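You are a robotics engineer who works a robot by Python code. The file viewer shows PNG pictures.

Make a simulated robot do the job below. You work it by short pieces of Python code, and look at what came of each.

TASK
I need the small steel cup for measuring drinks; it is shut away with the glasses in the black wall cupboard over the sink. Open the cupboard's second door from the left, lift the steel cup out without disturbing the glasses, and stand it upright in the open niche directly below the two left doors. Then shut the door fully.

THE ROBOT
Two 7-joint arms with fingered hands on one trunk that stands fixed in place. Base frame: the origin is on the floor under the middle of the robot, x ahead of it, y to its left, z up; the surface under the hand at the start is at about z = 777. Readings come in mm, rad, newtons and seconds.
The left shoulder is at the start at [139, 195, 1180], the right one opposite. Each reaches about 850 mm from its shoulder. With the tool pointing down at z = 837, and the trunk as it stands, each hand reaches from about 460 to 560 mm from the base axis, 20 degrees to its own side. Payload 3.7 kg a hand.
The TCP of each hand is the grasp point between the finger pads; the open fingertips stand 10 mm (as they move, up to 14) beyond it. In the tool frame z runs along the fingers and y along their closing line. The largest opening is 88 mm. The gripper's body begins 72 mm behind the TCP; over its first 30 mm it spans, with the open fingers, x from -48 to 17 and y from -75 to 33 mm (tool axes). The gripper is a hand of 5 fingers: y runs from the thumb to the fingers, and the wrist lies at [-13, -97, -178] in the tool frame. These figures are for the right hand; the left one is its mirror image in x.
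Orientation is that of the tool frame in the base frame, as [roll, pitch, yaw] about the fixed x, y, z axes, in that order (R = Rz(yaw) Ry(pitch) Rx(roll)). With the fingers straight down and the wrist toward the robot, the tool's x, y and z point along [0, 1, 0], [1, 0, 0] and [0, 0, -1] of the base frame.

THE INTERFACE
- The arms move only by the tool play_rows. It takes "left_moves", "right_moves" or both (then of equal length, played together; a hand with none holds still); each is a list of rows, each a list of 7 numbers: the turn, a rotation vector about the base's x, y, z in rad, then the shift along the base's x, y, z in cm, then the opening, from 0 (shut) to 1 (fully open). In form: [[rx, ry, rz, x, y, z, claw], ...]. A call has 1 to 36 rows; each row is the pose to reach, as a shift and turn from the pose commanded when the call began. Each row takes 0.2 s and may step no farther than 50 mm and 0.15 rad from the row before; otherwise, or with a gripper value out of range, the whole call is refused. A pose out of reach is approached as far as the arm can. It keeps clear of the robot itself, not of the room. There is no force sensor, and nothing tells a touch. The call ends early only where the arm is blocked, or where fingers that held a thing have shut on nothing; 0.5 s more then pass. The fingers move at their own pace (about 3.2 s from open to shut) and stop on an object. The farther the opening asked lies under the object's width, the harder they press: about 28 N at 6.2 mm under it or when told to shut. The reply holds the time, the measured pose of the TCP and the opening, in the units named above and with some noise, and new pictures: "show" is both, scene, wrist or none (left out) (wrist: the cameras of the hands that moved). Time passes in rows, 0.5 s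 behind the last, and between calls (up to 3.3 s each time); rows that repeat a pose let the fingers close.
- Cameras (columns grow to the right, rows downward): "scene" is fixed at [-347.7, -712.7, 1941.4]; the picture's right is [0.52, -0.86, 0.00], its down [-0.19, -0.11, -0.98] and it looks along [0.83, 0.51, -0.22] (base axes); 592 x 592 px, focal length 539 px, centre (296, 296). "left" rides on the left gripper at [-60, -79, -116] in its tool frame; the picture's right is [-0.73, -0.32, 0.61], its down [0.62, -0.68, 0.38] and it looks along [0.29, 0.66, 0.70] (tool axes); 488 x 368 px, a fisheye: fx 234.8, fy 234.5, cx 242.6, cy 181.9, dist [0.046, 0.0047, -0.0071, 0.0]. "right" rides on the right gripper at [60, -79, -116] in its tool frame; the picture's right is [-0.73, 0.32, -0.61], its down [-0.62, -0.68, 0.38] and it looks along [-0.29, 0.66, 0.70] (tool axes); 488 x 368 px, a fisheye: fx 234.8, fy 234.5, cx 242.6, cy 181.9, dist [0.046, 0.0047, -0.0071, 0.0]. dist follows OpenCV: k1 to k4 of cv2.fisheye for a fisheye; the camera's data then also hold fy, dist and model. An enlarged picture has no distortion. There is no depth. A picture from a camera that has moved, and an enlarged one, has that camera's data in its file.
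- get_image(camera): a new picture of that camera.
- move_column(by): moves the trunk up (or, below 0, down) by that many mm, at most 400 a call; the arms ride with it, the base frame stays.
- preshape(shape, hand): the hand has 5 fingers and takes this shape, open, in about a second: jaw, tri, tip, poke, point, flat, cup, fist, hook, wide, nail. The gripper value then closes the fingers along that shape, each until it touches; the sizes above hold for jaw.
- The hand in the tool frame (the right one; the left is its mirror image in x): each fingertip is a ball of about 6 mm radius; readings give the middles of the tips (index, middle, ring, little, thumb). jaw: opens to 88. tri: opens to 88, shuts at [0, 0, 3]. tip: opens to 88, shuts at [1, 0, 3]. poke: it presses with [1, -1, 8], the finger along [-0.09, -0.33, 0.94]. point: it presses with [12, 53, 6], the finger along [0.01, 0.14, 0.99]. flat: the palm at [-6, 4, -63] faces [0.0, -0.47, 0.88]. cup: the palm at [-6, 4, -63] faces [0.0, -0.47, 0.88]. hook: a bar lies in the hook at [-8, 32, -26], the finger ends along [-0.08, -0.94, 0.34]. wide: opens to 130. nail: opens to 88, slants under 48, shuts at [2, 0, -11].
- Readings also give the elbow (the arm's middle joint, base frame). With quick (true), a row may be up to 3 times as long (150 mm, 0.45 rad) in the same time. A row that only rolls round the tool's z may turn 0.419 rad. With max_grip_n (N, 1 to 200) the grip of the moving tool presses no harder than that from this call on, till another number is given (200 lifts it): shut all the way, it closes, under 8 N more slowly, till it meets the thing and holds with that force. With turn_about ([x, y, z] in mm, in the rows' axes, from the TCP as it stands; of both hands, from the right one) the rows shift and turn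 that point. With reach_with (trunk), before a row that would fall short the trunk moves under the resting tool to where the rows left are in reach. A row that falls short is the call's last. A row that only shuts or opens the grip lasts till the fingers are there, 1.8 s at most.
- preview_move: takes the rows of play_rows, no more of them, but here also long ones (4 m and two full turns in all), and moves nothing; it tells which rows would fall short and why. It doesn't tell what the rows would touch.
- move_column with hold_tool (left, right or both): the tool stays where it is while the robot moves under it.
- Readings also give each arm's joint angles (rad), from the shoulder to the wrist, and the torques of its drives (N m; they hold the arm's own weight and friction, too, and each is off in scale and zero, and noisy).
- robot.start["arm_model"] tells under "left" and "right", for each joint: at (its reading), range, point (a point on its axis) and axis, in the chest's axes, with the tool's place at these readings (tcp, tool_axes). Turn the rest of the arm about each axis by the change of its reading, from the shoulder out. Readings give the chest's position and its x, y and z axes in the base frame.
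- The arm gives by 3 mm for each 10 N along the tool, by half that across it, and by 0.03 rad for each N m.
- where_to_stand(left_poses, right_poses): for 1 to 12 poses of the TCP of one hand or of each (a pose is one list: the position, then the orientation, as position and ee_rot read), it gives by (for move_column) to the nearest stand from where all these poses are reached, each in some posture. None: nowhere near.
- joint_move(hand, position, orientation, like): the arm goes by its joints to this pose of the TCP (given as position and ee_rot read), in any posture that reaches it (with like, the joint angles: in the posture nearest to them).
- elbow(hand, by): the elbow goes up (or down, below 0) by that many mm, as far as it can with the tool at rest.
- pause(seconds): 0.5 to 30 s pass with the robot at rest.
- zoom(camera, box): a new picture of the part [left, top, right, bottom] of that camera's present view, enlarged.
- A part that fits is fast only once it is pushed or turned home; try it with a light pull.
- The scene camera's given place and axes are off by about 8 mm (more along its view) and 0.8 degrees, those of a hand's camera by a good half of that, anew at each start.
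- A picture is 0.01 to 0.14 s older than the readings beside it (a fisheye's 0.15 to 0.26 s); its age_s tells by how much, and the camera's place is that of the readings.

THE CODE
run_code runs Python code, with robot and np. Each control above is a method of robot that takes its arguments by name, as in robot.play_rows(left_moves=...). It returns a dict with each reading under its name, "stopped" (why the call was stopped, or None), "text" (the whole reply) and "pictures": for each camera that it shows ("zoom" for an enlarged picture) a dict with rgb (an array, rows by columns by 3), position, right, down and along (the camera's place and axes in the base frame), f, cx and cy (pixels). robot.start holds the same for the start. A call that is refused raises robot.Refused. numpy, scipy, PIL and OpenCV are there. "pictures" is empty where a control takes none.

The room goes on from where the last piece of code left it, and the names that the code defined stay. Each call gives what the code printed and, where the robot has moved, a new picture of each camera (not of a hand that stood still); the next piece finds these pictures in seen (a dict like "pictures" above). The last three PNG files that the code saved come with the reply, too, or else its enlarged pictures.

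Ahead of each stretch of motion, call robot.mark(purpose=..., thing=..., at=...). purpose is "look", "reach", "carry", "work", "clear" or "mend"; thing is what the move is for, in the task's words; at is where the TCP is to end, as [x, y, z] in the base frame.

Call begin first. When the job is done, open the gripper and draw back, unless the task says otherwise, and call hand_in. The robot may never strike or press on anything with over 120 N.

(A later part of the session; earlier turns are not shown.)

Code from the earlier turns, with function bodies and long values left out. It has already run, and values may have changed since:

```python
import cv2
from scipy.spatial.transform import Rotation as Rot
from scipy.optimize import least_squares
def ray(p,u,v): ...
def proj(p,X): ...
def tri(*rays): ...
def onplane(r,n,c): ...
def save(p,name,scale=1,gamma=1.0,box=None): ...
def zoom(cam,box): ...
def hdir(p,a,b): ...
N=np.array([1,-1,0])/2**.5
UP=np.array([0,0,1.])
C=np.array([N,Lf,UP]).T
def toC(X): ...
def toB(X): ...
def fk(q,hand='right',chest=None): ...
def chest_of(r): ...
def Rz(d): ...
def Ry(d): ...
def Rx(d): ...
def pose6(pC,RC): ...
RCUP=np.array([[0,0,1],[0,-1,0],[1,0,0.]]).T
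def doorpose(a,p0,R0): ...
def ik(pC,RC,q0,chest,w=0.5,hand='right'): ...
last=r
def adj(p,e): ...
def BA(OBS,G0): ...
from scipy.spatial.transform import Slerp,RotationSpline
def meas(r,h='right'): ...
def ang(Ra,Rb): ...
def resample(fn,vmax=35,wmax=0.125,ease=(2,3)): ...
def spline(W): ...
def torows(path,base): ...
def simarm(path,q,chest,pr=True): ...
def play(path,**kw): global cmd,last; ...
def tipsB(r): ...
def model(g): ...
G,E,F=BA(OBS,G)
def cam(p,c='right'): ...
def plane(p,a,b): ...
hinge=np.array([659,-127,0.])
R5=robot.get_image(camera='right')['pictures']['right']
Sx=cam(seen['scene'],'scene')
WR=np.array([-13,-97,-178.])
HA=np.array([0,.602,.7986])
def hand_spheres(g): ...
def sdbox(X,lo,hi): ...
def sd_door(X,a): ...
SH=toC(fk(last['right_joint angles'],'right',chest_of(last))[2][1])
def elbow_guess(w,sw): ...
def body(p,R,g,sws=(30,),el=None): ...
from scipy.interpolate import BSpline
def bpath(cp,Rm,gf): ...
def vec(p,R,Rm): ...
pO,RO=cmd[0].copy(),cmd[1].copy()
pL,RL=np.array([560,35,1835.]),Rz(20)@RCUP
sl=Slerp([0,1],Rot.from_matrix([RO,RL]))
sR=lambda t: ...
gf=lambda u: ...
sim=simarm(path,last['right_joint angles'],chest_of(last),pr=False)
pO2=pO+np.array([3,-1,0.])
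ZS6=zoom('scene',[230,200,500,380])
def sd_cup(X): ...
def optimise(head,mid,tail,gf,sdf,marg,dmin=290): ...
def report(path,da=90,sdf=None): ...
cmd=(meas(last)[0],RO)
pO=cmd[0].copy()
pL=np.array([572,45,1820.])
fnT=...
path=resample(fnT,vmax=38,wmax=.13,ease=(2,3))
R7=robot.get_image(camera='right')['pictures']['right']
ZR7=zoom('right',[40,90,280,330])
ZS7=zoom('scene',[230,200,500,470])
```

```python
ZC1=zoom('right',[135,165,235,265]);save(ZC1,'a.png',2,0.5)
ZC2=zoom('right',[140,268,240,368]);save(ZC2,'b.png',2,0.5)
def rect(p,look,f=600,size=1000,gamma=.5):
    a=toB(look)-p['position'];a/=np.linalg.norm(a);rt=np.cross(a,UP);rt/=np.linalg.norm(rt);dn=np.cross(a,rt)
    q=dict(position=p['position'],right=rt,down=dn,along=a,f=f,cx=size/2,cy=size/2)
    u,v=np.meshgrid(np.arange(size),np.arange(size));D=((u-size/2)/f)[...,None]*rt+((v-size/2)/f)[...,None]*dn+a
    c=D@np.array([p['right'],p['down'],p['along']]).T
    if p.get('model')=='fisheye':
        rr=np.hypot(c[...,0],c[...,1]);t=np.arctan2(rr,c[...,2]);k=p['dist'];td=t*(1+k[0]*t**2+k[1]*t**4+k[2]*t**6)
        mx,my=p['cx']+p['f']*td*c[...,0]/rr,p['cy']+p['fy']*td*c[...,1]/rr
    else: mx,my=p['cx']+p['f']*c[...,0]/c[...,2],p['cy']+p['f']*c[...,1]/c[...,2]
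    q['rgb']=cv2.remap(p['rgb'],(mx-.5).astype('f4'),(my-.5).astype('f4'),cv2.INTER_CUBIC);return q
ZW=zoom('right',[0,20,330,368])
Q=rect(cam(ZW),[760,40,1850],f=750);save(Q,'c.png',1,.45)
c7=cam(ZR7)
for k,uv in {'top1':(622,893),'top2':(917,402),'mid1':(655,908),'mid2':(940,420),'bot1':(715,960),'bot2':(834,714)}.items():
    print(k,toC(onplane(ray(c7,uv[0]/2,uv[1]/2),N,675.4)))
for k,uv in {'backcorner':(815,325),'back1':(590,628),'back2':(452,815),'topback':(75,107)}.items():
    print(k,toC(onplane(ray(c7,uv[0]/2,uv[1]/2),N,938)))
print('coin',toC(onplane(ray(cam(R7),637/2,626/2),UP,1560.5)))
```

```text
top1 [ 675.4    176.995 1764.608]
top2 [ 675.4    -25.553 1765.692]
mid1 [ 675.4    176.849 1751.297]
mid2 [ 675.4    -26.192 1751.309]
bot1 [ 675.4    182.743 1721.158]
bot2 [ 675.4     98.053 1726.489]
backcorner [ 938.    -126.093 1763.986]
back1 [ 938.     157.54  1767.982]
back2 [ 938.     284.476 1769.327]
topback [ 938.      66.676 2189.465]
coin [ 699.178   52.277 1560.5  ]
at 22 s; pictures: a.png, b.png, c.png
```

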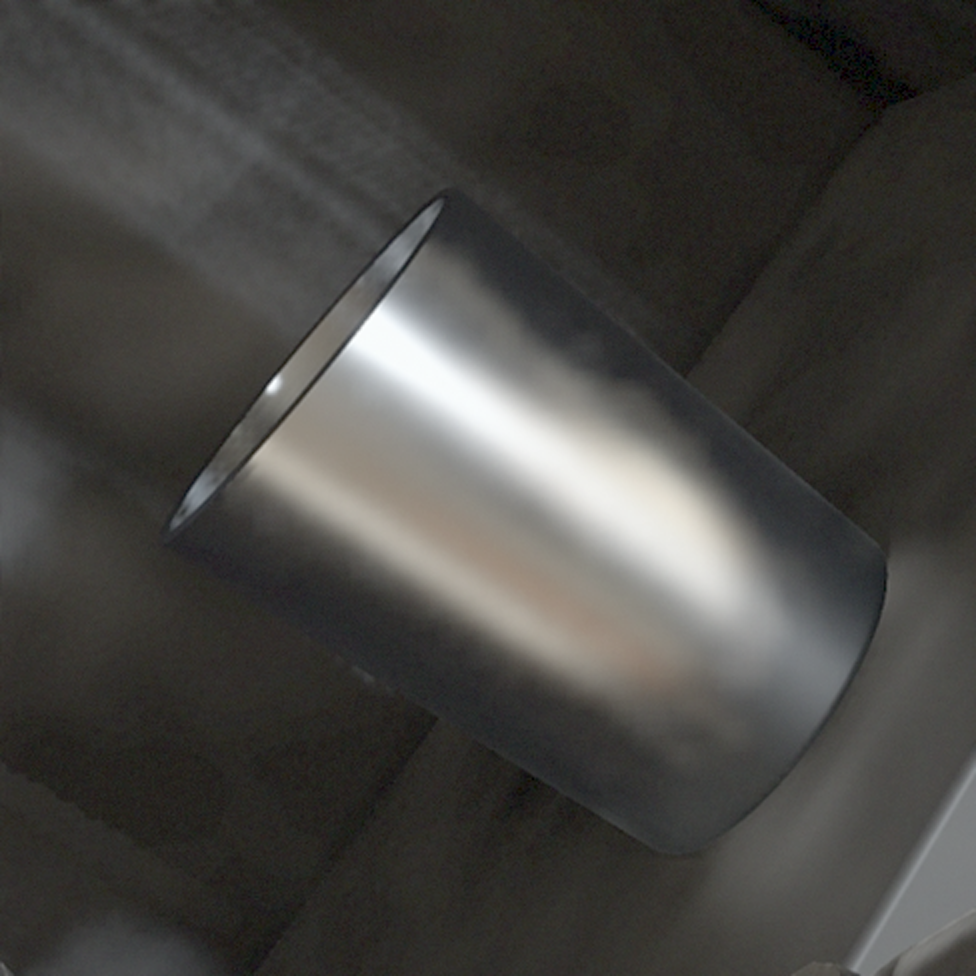

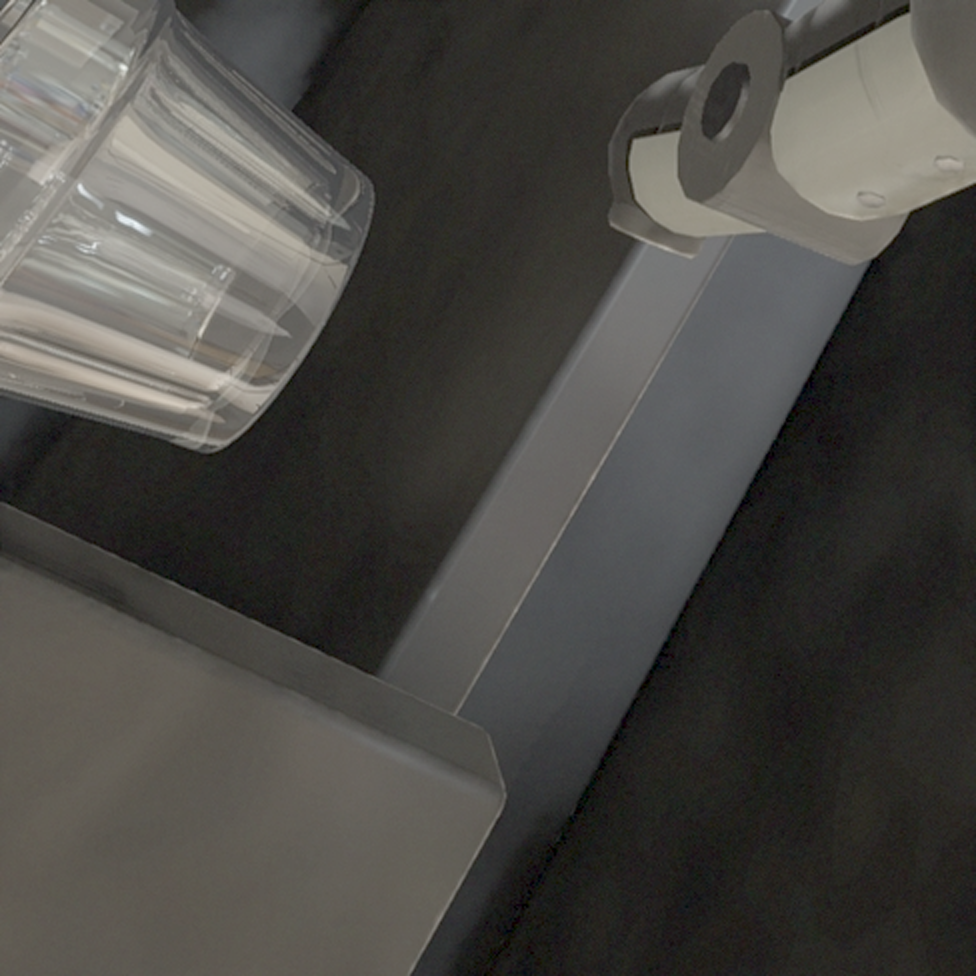

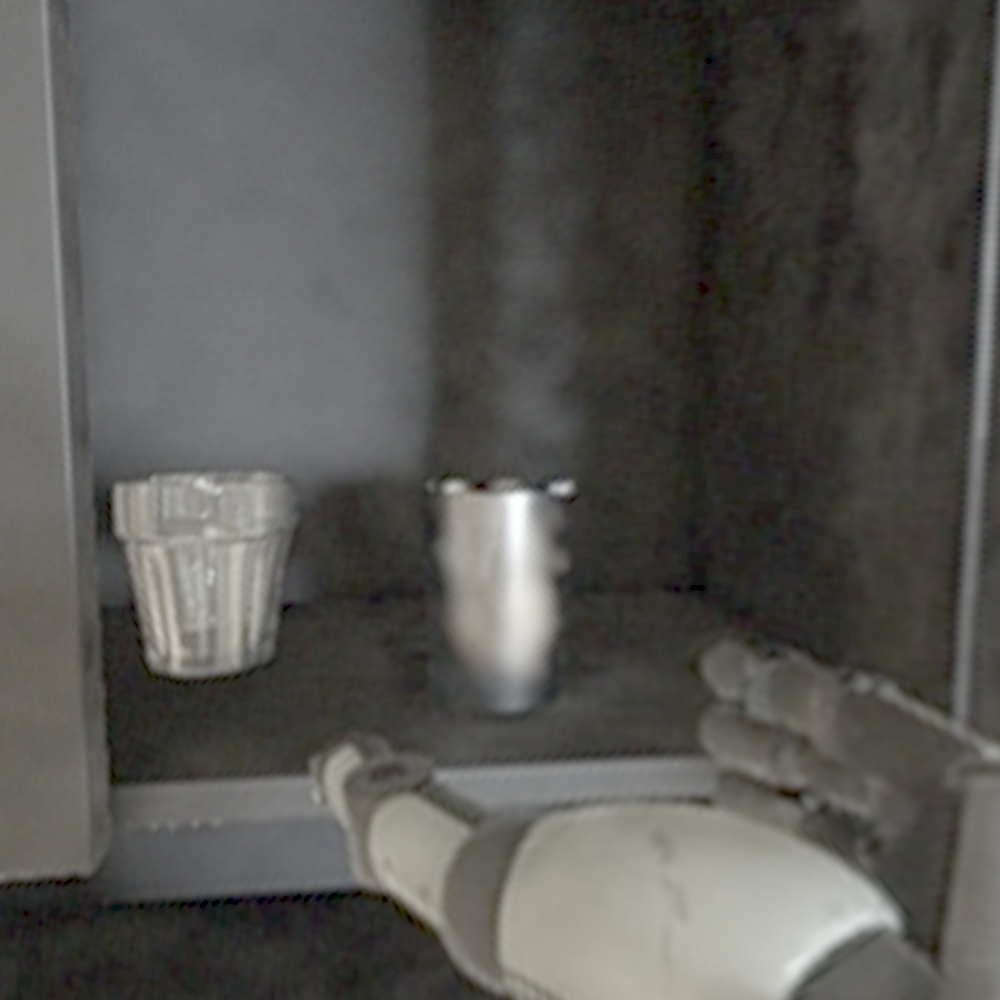

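```python
ZSH=1765.
def circ(c,r,z,n=180):
    a=np.linspace(0,2*np.pi,n,endpoint=False);return np.c_[c[0]+r*np.cos(a),c[1]+r*np.sin(a),np.full(n,z)]
def projN(p,XC):
    c=(XC@C.T-p['position'])@np.array([p['right'],p['down'],p['along']]).T
    return np.c_[p['cx']+p['f']*c[:,0]/c[:,2],p['cy']+p['f']*c[:,1]/c[:,2]]
def hull(p,x,z0):
    uv=projN(p,np.r_[circ(x[:2],x[2],z0),circ(x[:2],x[3],z0+x[4])]);return cv2.convexHull(uv.astype('f4'))
def fitcone(views,x0,z0):
    def f(x):return np.array([cv2.pointPolygonTest(h,(u/sc,v/sc),True) for p,sc,pts in views for h in [hull(p,x,z0)] for u,v in pts])
    r=least_squares(lambda d:f(x0+d-100),np.full(5,100.),diff_step=1e-3);return x0+r.x-100,np.abs(r.fun).max()
cpts=[(163,540),(452,188),(300,338),(230,432),(380,248),(600,302),(750,432),(870,540),(887,580),(860,668),(790,768),(720,836),(675,854),(560,794),(440,719),(260,602)]
xc,e=fitcone([(cam(ZC1),2,cpts)],np.array([750,40,24,30,90.]),ZSH);print('cup',xc,e)
print('cup raw cam',fitcone([(ZC1,2,cpts)],np.array([750,40,24,30,90.]),ZSH))
gp=[(352,738),(485,568),(412,640),(617,684),(597,740),(552,793),(470,778),(570,637)]
xg,e=fitcone([(cam(ZR7),2,gp)],np.array([800,180,28,40,90.]),ZSH);print('glass',xg,e)
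T=tipsB(last);print([ (2*proj(cam(ZR7),t)).round(0) for t in T])
```

```text
cup [759.232  41.633  30.173  33.582  92.087] 2.670608776349775
cup raw cam (array([753.606,  43.385,  29.21 ,  32.317,  88.421]), np.float64(2.7788936018439045))
glass [823.684 183.359  31.394  42.392  94.754] 1.0959851915173116
[array([874., 349.]), array([908., 377.]), array([951., 398.]), array([1014.,  414.]), array([758., 654.])]
at 22 s; pictures: none, as the robot has not moved
```

```python
RG=Rz(15)@RCUP
pG=np.array([758,42,1829.])+4*RG[:,2]
pP=pG-66*RG[:,2]+[0,0,2]
cmd=(meas(last)[0],cmd[1])
path=resample(spline([(cmd[0],cmd[1],.88),(np.array([645,27,1829.]),Rz(16)@RCUP,1),(pP,RG,1)]),vmax=28,ease=(2,3))
report(path+[(pG,RG,1),(pG+[0,0,20],RG,1)],sdf=lambda X:np.min([sdbox(X,[675,-130,1750],[940,480,1765]),sdbox(X,[657,176,1745],[675,480,2200]),sdbox(X,[675,-135,1540],[940,-118,2200]),sdbox(X,[674,-750,1543],[940,480,1559])],axis=0))
robot.mark(purpose='reach',thing="small steel cup",at=[float(v) for v in toB(pG)])
r=play(path)
R8=robot.get_image(camera='right')['pictures']['right'];save(R8,'a.png',2,0.6)
ZC8=zoom('right',[100,150,270,320]);save(ZC8,'b.png',2,0.5)
```

```text
[ 579.   42. 1822.] 0.9 clear 34.0 85.0 73.0 [ 1.84  0.28 -0.24  1.6  -0.79 -1.88  1.49] [ 450.   54. 1510.] [ 379.   74. 1810.]
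[ 593.   37. 1824.] 0.93 clear 30.0 80.0 59.0 [ 1.84  0.3  -0.24  1.56 -0.79 -1.85  1.51] [ 453.   49. 1510.] [ 394.   73. 1812.]
[ 616.   31. 1827.] 0.98 clear 27.0 73.0 39.0 [ 1.84  0.32 -0.23  1.5  -0.78 -1.79  1.55] [ 457.   42. 1509.] [ 417.   71. 1814.]
[ 639.   27. 1829.] 1.0 clear 26.0 69.0 23.0 [ 1.84  0.34 -0.22  1.43 -0.77 -1.73  1.59] [ 459.   37. 1510.] [ 441.   71. 1816.]
[ 663.   26. 1830.] 1.0 clear 27.0 68.0 17.0 [ 1.85  0.35 -0.21  1.35 -0.77 -1.67  1.63] [ 460.   33. 1511.] [ 465.   72. 1817.]
[ 680.   26. 1831.] 1.0 clear 29.0 68.0 17.0 [ 1.86  0.36 -0.21  1.29 -0.76 -1.63  1.66] [ 461.   30. 1513.] [ 483.   73. 1818.]
[ 692.   26. 1831.] 1.0 clear 30.0 70.0 16.0 [ 1.86  0.36 -0.2   1.24 -0.76 -1.59  1.68] [ 461.   28. 1515.] [ 495.   73. 1818.]
[ 698.   26. 1831.] 1.0 clear 30.0 71.0 16.0 [ 1.87  0.37 -0.2   1.22 -0.76 -1.58  1.69] [ 461.   27. 1516.] [ 501.   73. 1818.]
[ 762.   43. 1829.] 1 clear 54.0 109.0 13.0 [ 1.94  0.36 -0.22  0.9  -0.77 -1.39  1.86] [ 454.   22. 1537.] [ 565.   91. 1816.]
[ 762.   43. 1849.] 1 clear 55.0 107.0 33.0 [ 2.03  0.34 -0.23  0.77 -0.79 -1.35  1.89] [ 441.   20. 1563.] [ 565.   91. 1836.]
10 every row is in reach
right fingertips at the last pose, as now bent (base frame): [[550.0, -547.0, 1852.0], [550.0, -547.0, 1837.0], [547.0, -547.0, 1824.0], [536.0, -539.0, 1811.0], [593.0, -471.0, 1847.0]]
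stopped None | at [ 698.763   24.89  1828.5  ] err [ 0.65  -1.063 -2.5  ] rot err [ 0.002 -0.003  0.003] | grip 80.5 elbow [ 456.72   40.8  1510.6 ]
q [1.843, 0.311, -0.108, 1.237, -0.838, -1.534, 1.649] tau [20.6, -1.51, -0.03, 2.41, 0.02, 1.06, 0.07] chest [32.8, 0.3, 1398.9] t 23.8
tips [[5.0, 49.2, 2.3], [-9.9, 49.3, 3.2], [-22.4, 50.3, 0.6], [-36.1, 49.1, -16.4], [-0.4, -50.0, 0.7]]
at 25 s; pictures: scene, right, a.png, b.png
```

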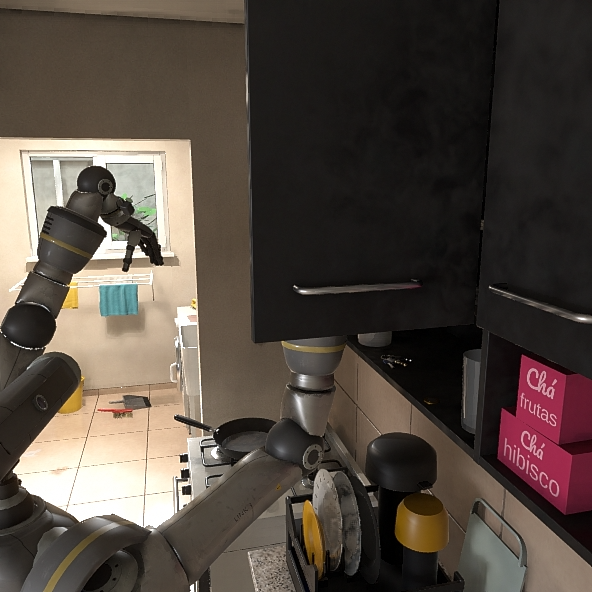

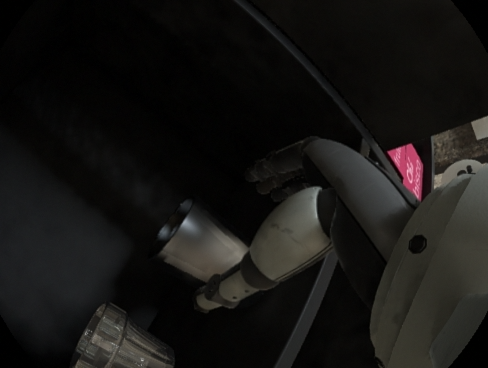

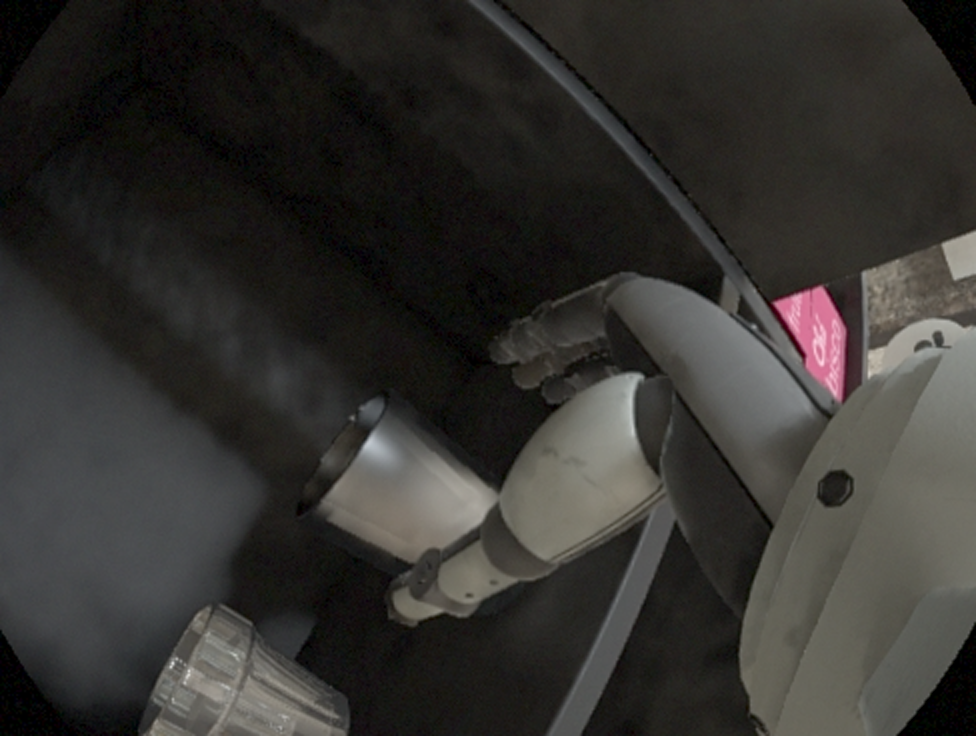

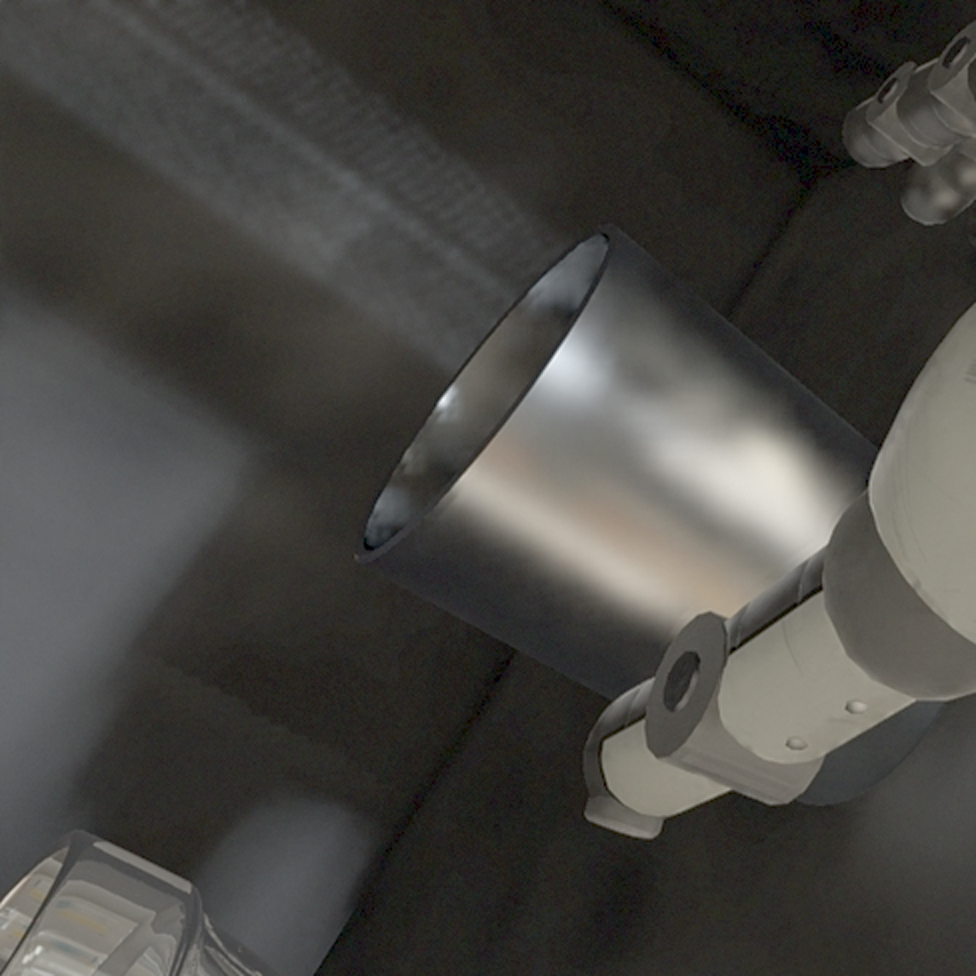

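```python
cp8=[(356,558),(611,225),(430,412),(520,298),(730,320),(878,449),(513,650),(610,700),(825,805),(880,779),(930,722)]
x2,e=fitcone([(cam(ZC8),2,cp8)],xc,ZSH);print('view 2',x2,e)
x3,e=fitcone([(cam(ZC8),2,cp8),(cam(ZC1),2,cpts)],xc,ZSH);print('both',x3,e)
print('raw',fitcone([(ZC8,2,cp8),(ZC1,2,cpts)],xc,ZSH))
T=tipsB(last);print([(2*proj(cam(ZC8),t)).round(0) for t in T],[(2*proj(ZC8,t)).round(0) for t in T])
m=meas(last);print('cup in tool',m[1].T@(np.r_[x3[:2],1829]-m[0]))
print('edge',toC(onplane(ray(cam(R8),548/2,735/2),N,675.4)),toC(onplane(ray(cam(R8),650/2,512/2),N,675.4)))
```

```text
view 2 [753.103  40.695  30.108  33.816  90.102] 1.232106383321938
both [754.691  41.468  29.418  33.952  91.484] 5.077203354129312
raw (array([754.312,  43.066,  29.096,  32.993,  88.027]), np.float64(2.9414763264847905))
[array([864., 138.]), array([922., 192.]), array([983., 226.]), array([1105.,  246.]), array([629., 745.])] [array([878., 114.]), array([936., 171.]), array([998., 206.]), array([1125.,  225.]), array([650., 737.])]
cup in tool [ 0.288 -1.363 58.319]
edge [ 675.4     93.462 1763.302] [ 675.4      8.6   1764.716]
at 25 s; pictures: none, as the robot has not moved
```

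```python
cupC=np.array([754.5,41.5])
pG=np.r_[cupC,1828.5]+4*RG[:,2]
cmd=(meas(last)[0],RG)
path=resample(spline([(cmd[0],RG,1),(pG,RG,1)]),vmax=20,ease=(1,2))+[(pG,RG,0)]
robot.mark(purpose='reach',thing="small steel cup",at=[float(v) for v in toB(pG)])
r=play(path,max_grip_n=12)
g9=robot.get_image(camera='right');R9=g9['pictures']['right'];save(R9,'a.png',2,0.6)
ZC9=zoom('right',[110,110,310,310]);save(ZC9,'b.png',2,0.5)
```

```text
stopped None | at [ 756.109   43.628 1828.8  ] err [-2.254  1.093  0.3  ] rot err [ 0.002 -0.003  0.003] | grip 56.3 elbow [ 448.235   33.305 1529.8  ]
q [1.918, 0.311, -0.115, 0.93, -0.86, -1.365, 1.815] tau [21.73, -2.67, -0.49, 4.07, -0.15, 0.79, 0.01] chest [32.6, 0.6, 1398.9] t 27.8
tips [[4.8, 36.4, 4.4], [-9.9, 35.3, 4.2], [-23.4, 34.3, -0.5], [-35.9, 33.8, -10.5], [0.1, -31.9, 3.6]]
at 28 s; pictures: scene, right, a.png, b.png
```

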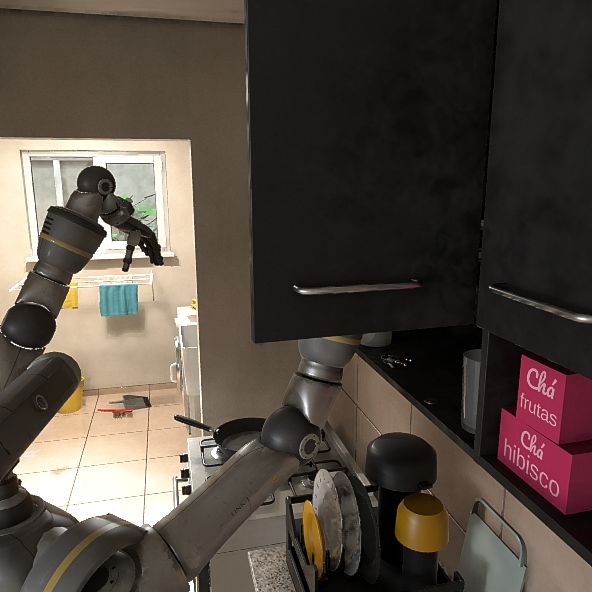

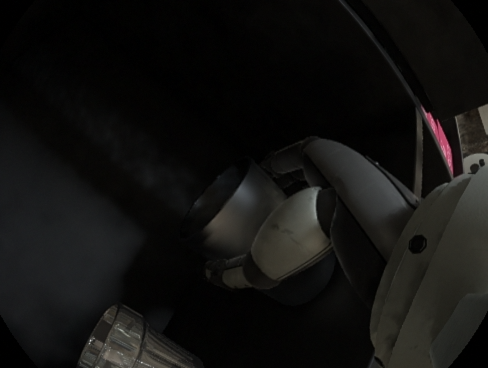

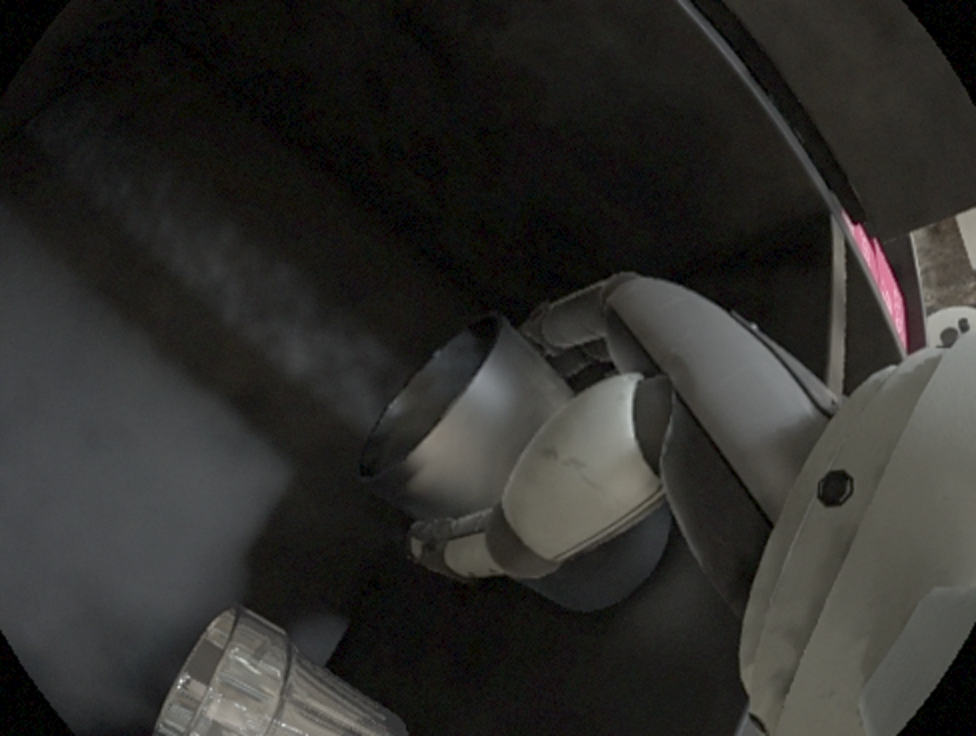

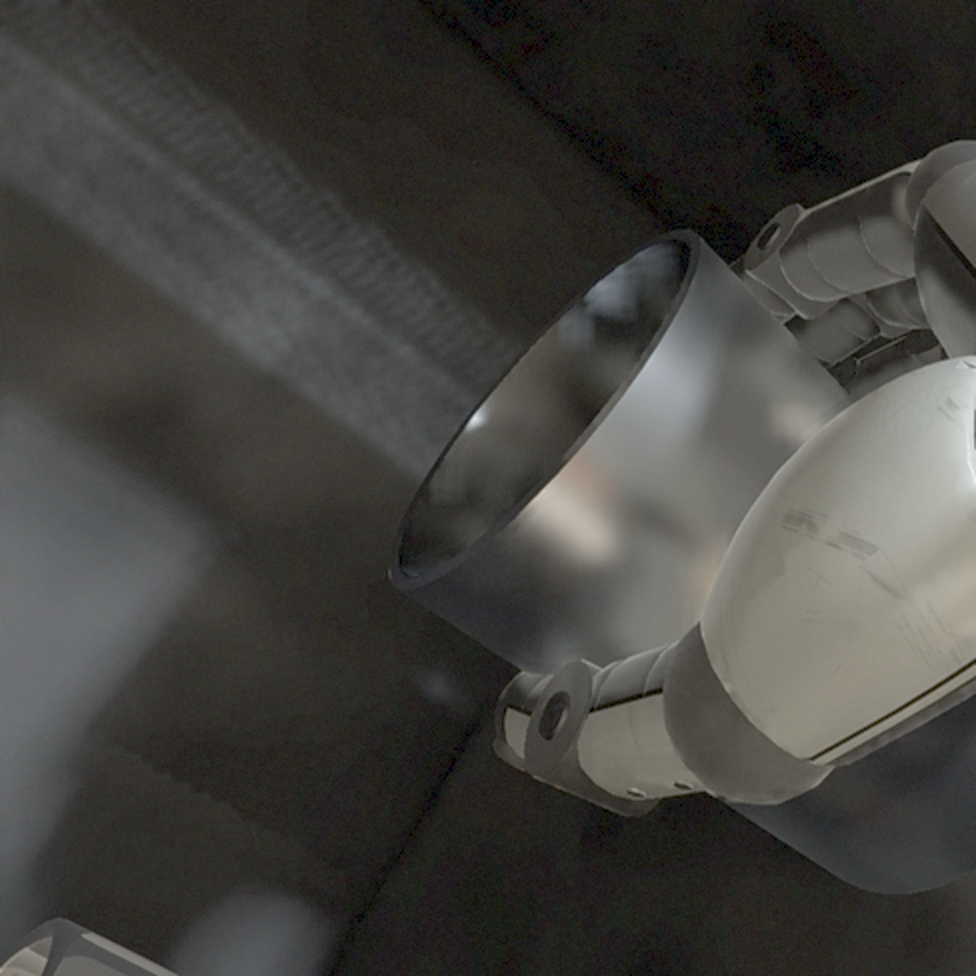

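```python
zGrasp=meas(last)[0][2];mG=meas(last)
def sd_in(X):
    return np.min([sdbox(X,[675,-130,1750],[940,480,1765]),sdbox(X,[657,176,1745],[675,480,2200]),sdbox(X,[626,265,1803],[660,430,1817]),sdbox(X,[675,-135,1540],[940,-118,2200]),sdbox(X,[674,-750,1543],[940,480,1559]),
     sdbox(X,[695,-105,1559],[775,-25,1690]),sdbox(X,[675,360,1559],[780,460,1665]),sdbox(X,[690,200,1559],[765,290,1568]),sdbox(X,[778,138,1765],[868,228,1862])],axis=0)
RN=Rz(22)@RCUP
pN=np.array([752,135,zGrasp-206.])
W=[(pG,RG,0),(pG+[-4,-1,14],RG,0),(pG+[-45,-3,22],RG,0),(np.array([650,45,1843.]),Rz(17)@RCUP,0),(np.array([612,58,1795.]),Rz(19)@RCUP,0),(np.array([608,76,1710.]),Rz(21)@RCUP,0),(np.array([640,97,1655.]),RN,0),(np.array([700,119,1642.]),RN,0),(pN+[0,0,12],RN,0)]
path=resample(spline(W),vmax=32,ease=(3,3))
report(path+[(pN,RN,0)],sdf=sd_in)
for p,R,g in path:
    c=p-3*R[:,2];X=np.r_[circ(c,30,p[2]-64,24),circ(c,32,p[2]-20,24),circ(c,34,p[2]+28,24)];Xh,rh=body(p,R,.7)
    print(p.round(0),'cup',sd_in(X).min().round(0),'hand',(sd_in(Xh)-rh).min().round(0))
```

```text
[ 757.   42. 1836.] 0.0 clear 52.0 106.0 20.0 [ 1.95  0.31 -0.12  0.88 -0.87 -1.35  1.82] [ 445.   33. 1543.] [ 560.   90. 1823.]
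[ 747.   41. 1846.] 0.0 clear 48.0 102.0 30.0 [ 1.98  0.3  -0.13  0.88 -0.87 -1.37  1.81] [ 441.   33. 1550.] [ 550.   88. 1833.]
[ 724.   40. 1850.] 0.0 clear 42.0 97.0 34.0 [ 1.96  0.29 -0.13  0.98 -0.87 -1.43  1.75] [ 441.   39. 1545.] [ 527.   87. 1837.]
[ 693.   40. 1850.] 0.0 clear 36.0 96.0 35.0 [ 1.92  0.27 -0.13  1.12 -0.87 -1.52  1.68] [ 442.   47. 1536.] [ 496.   87. 1837.]
[ 663.   43. 1846.] 0.0 clear 33.0 98.0 34.0 [ 1.89  0.25 -0.13  1.25 -0.87 -1.6   1.62] [ 441.   56. 1527.] [ 465.   86. 1833.]
[ 635.   48. 1834.] 0.0 clear 36.0 102.0 38.0 [ 1.85  0.23 -0.13  1.38 -0.87 -1.67  1.56] [ 441.   65. 1514.] [ 436.   87. 1822.]
[ 617.   54. 1810.] 0.0 clear 48.0 107.0 46.0 [ 1.77  0.22 -0.14  1.53 -0.88 -1.74  1.52] [ 445.   73. 1491.] [ 418.   90. 1798.]
[ 611.   61. 1781.] 0.0 clear 60.0 113.0 51.0 [ 1.68  0.22 -0.13  1.65 -0.88 -1.77  1.5 ] [ 450.   78. 1463.] [ 411.   93. 1769.]
[ 609.   67. 1751.] 0.0 clear 76.0 118.0 53.0 [ 1.59  0.22 -0.13  1.75 -0.88 -1.79  1.5 ] [ 454.   81. 1433.] [ 409.   97. 1738.]
[ 608.   73. 1721.] 0.0 clear 95.0 125.0 57.0 [ 1.5   0.22 -0.12  1.84 -0.88 -1.8   1.51] [ 455.   82. 1404.] [ 407.  101. 1708.]
[ 612.   81. 1692.] 0.0 clear 116.0 139.0 69.0 [ 1.41  0.22 -0.11  1.9  -0.87 -1.79  1.54] [ 454.   81. 1374.] [ 411.  107. 1679.]
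[ 627.   90. 1666.] 0.0 clear 136.0 156.0 72.0 [ 1.33  0.23 -0.1   1.92 -0.86 -1.75  1.59] [ 453.   77. 1348.] [ 426.  114. 1654.]
[ 651.  102. 1651.] 0.0 clear 151.0 173.0 47.0 [ 1.29  0.23 -0.08  1.87 -0.84 -1.69  1.66] [ 453.   73. 1334.] [ 449.  125. 1638.]
[ 679.  112. 1645.] 0.0 clear 159.0 185.0 37.0 [ 1.28  0.24 -0.07  1.78 -0.83 -1.62  1.72] [ 454.   70. 1332.] [ 478.  135. 1633.]
[ 708.  122. 1641.] 0.0 clear 167.0 196.0 32.0 [ 1.28  0.25 -0.06  1.68 -0.82 -1.54  1.79] [ 456.   68. 1334.] [ 507.  145. 1628.]
[ 730.  129. 1637.] 0.0 clear 172.0 204.0 27.0 [ 1.29  0.26 -0.06  1.6  -0.81 -1.49  1.84] [ 458.   66. 1337.] [ 529.  152. 1625.]
[ 745.  133. 1636.] 0.0 clear 176.0 211.0 26.0 [ 1.3   0.26 -0.05  1.54 -0.81 -1.45  1.87] [ 459.   65. 1340.] [ 543.  156. 1623.]
[ 752.  135. 1635.] 0.0 clear 178.0 215.0 25.0 [ 1.31  0.26 -0.05  1.51 -0.81 -1.43  1.89] [ 460.   64. 1342.] [ 551.  158. 1622.]
[ 752.  135. 1623.] 0 clear 185.0 220.0 13.0 [ 1.28  0.27 -0.05  1.53 -0.81 -1.43  1.9 ] [ 459.   62. 1332.] [ 551.  158. 1610.]
19 every row is in reach
right fingertips at the last pose, as now bent (base frame): [[617.0, -470.0, 1629.0], [618.0, -469.0, 1614.0], [614.0, -467.0, 1601.0], [605.0, -463.0, 1588.0], [643.0, -407.0, 1625.0]]
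[ 757.   42. 1836.] cup 7.0 hand 20.0
[ 747.   41. 1846.] cup 17.0 hand 30.0
[ 724.   40. 1850.] cup 21.0 hand 34.0
[ 693.   40. 1850.] cup 21.0 hand 35.0
[ 663.   43. 1846.] cup 17.0 hand 33.0
[ 635.   48. 1834.] cup 14.0 hand 31.0
[ 617.   54. 1810.] cup 31.0 hand 36.0
[ 611.   61. 1781.] cup 35.0 hand 41.0
[ 609.   67. 1751.] cup 38.0 hand 43.0
[ 608.   73. 1721.] cup 36.0 hand 47.0
[ 612.   81. 1692.] cup 44.0 hand 61.0
[ 627.   90. 1666.] cup 48.0 hand 66.0
[ 651.  102. 1651.] cup 28.0 hand 45.0
[ 679.  112. 1645.] cup 22.0 hand 37.0
[ 708.  122. 1641.] cup 18.0 hand 32.0
[ 730.  129. 1637.] cup 14.0 hand 27.0
[ 745.  133. 1636.] cup 13.0 hand 26.0
[ 752.  135. 1635.] cup 12.0 hand 25.0
at 28 s; pictures: scene
```

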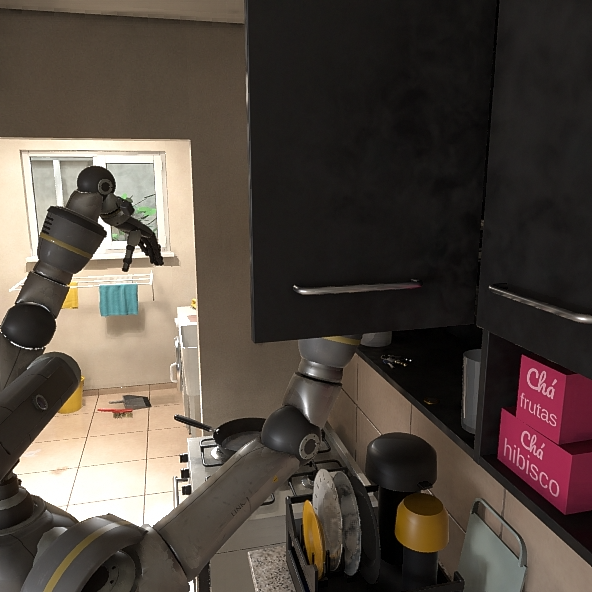

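```python
robot.mark(purpose='carry',thing="small steel cup",at=[float(v) for v in toB(pN)])
r=play([(pG+[0,0,4],RG,0),(pG+[-2,0,12],RG,0),(pG+[-8,-1,19],RG,0),(pG+[-16,-2,22],RG,0)])
ZC10=zoom('right',[110,110,310,310]);save(ZC10,'b.png',2,0.5)
ZC10b=zoom('right',[200,170,380,350]);save(ZC10b,'c.png',2,0.45)
```

```text
stopped None | at [ 741.684   40.093 1851.8  ] err [-0.679 -0.442  1.3  ] rot err [ 0.002 -0.003  0.003] | grip 55.5 elbow [ 437.487   32.88  1553.3  ]
q [1.984, 0.29, -0.126, 0.887, -0.871, -1.379, 1.799] tau [20.45, -3.0, -0.56, 4.58, -0.13, 1.1, 0.02] chest [32.8, 0.6, 1398.9] t 29.0
tips [[5.2, 34.8, 4.3], [-9.9, 35.3, 4.2], [-23.4, 34.3, -0.5], [-35.4, 35.0, -9.5], [-0.1, -32.0, 3.0]]
at 29 s; pictures: scene, right, b.png, c.png
```

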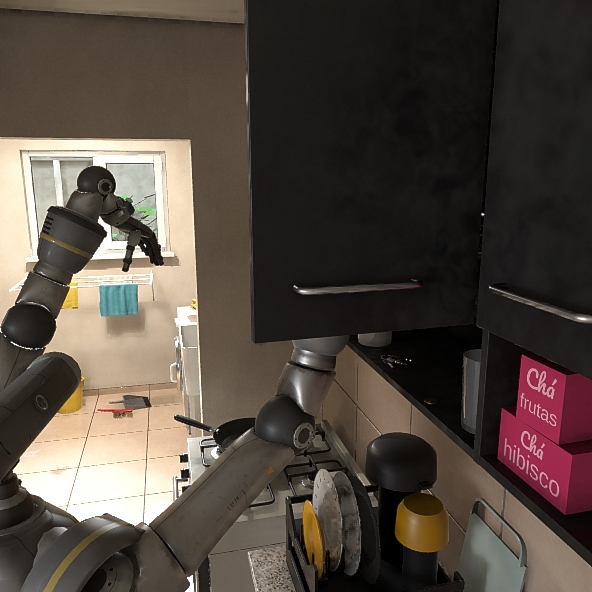

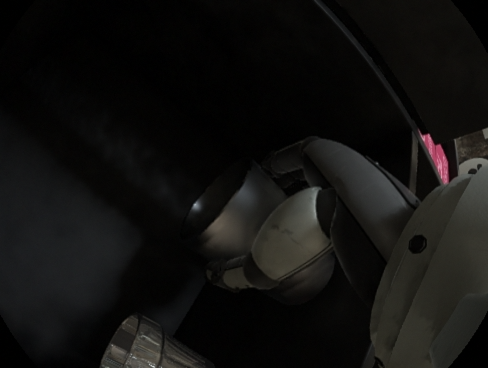

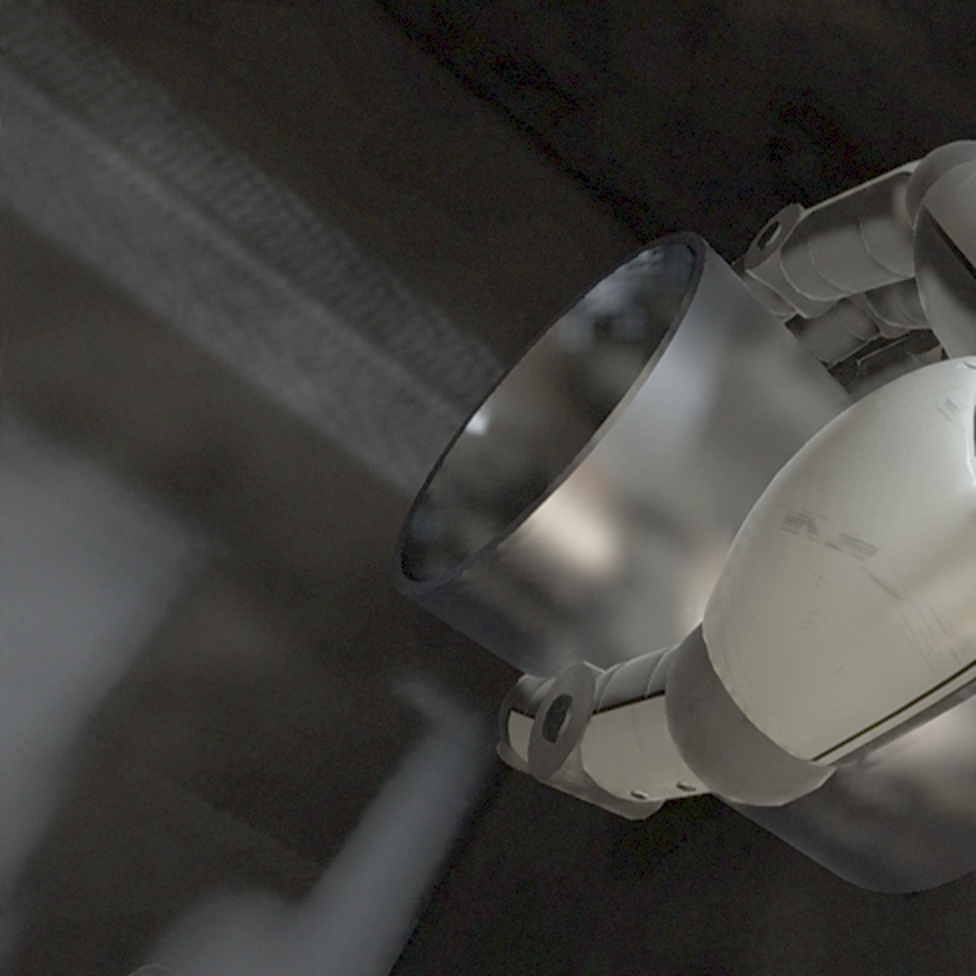

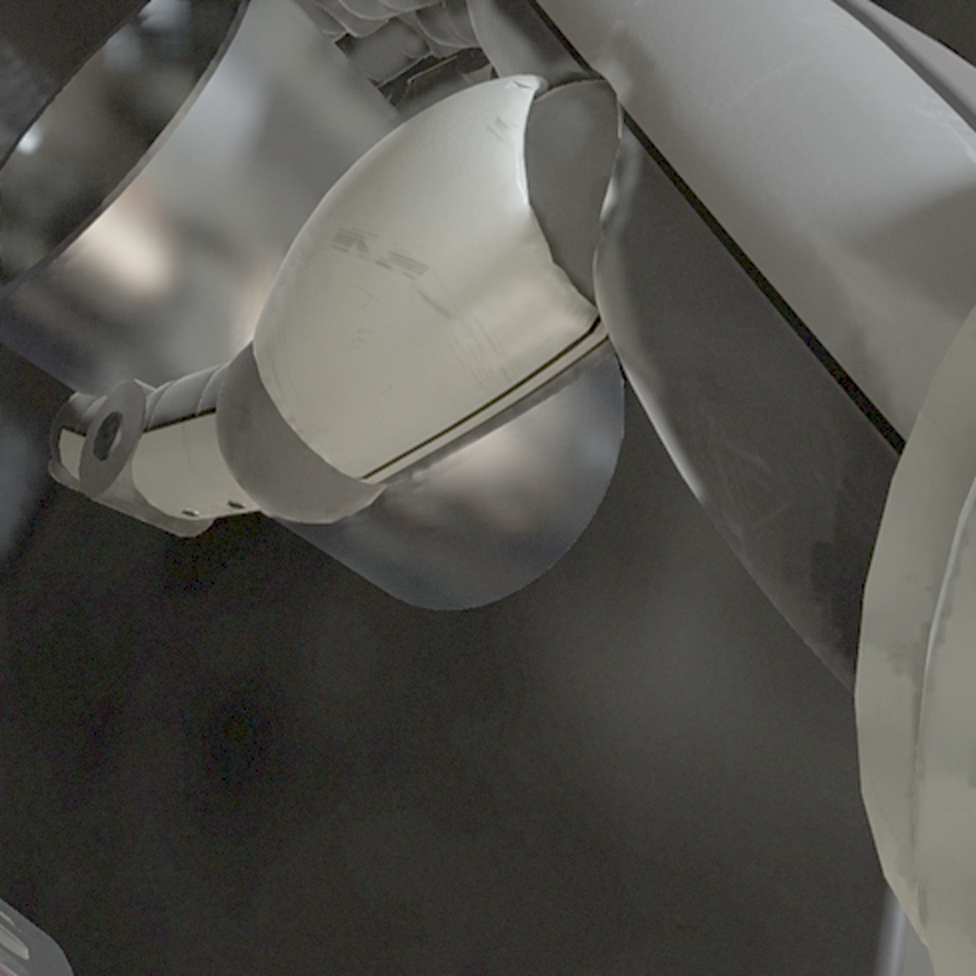

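```python
W=[(cmd[0],RG,0),(np.array([690,40,1853.]),RG,0),(np.array([638,46,1846.]),Rz(17)@RCUP,0),(np.array([609,58,1795.]),Rz(19)@RCUP,0),(np.array([608,76,1710.]),Rz(21)@RCUP,0),(np.array([640,97,1657.]),RN,0),(np.array([700,119,1644.]),RN,0),(pN+[0,0,12],RN,0)]
path=resample(spline(W),vmax=30,ease=(3,3))
print(len(path),robot.preview_move(right_moves=torows(path,cmd))['text'])
robot.mark(purpose='carry',thing="small steel cup",at=[float(v) for v in toB(pN)])
r=play(path)
ZS11=zoom('scene',[370,300,490,420]);save(ZS11,'a.png',1.5,0.5)
ZC11=zoom('right',[110,110,310,310]);save(ZC11,'b.png',2,0.5)
R11=robot.get_image(camera='right')['pictures']['right'];save(R11,'c.png',2,0.5)
```

```text
18 every row is in reach
right fingertips at the last pose, as now bent (base frame): [[618.0, -469.0, 1641.0], [618.0, -469.0, 1626.0], [614.0, -467.0, 1613.0], [605.0, -464.0, 1601.0], [643.0, -407.0, 1636.0]]
stopped None | at [ 749.462  138.946 1639.1  ] err [-2.538  3.946  4.3  ] rot err [ 0.001  0.001 -0.002] | grip 54.1 elbow [ 458.7     63.286 1348.3  ]
q [1.323, 0.269, -0.072, 1.494, -0.805, -1.445, 1.899] tau [23.41, 0.78, 0.39, 5.54, -0.2, 1.0, -0.01] chest [33.0, 0.7, 1398.9] t 33.1
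tips [[5.2, 34.8, 4.3], [-9.6, 34.3, 3.1], [-23.4, 34.3, -0.5], [-36.7, 34.9, -10.2], [-0.5, -31.9, 1.9]]
at 33 s; pictures: scene, right, a.png, b.png, c.png
```

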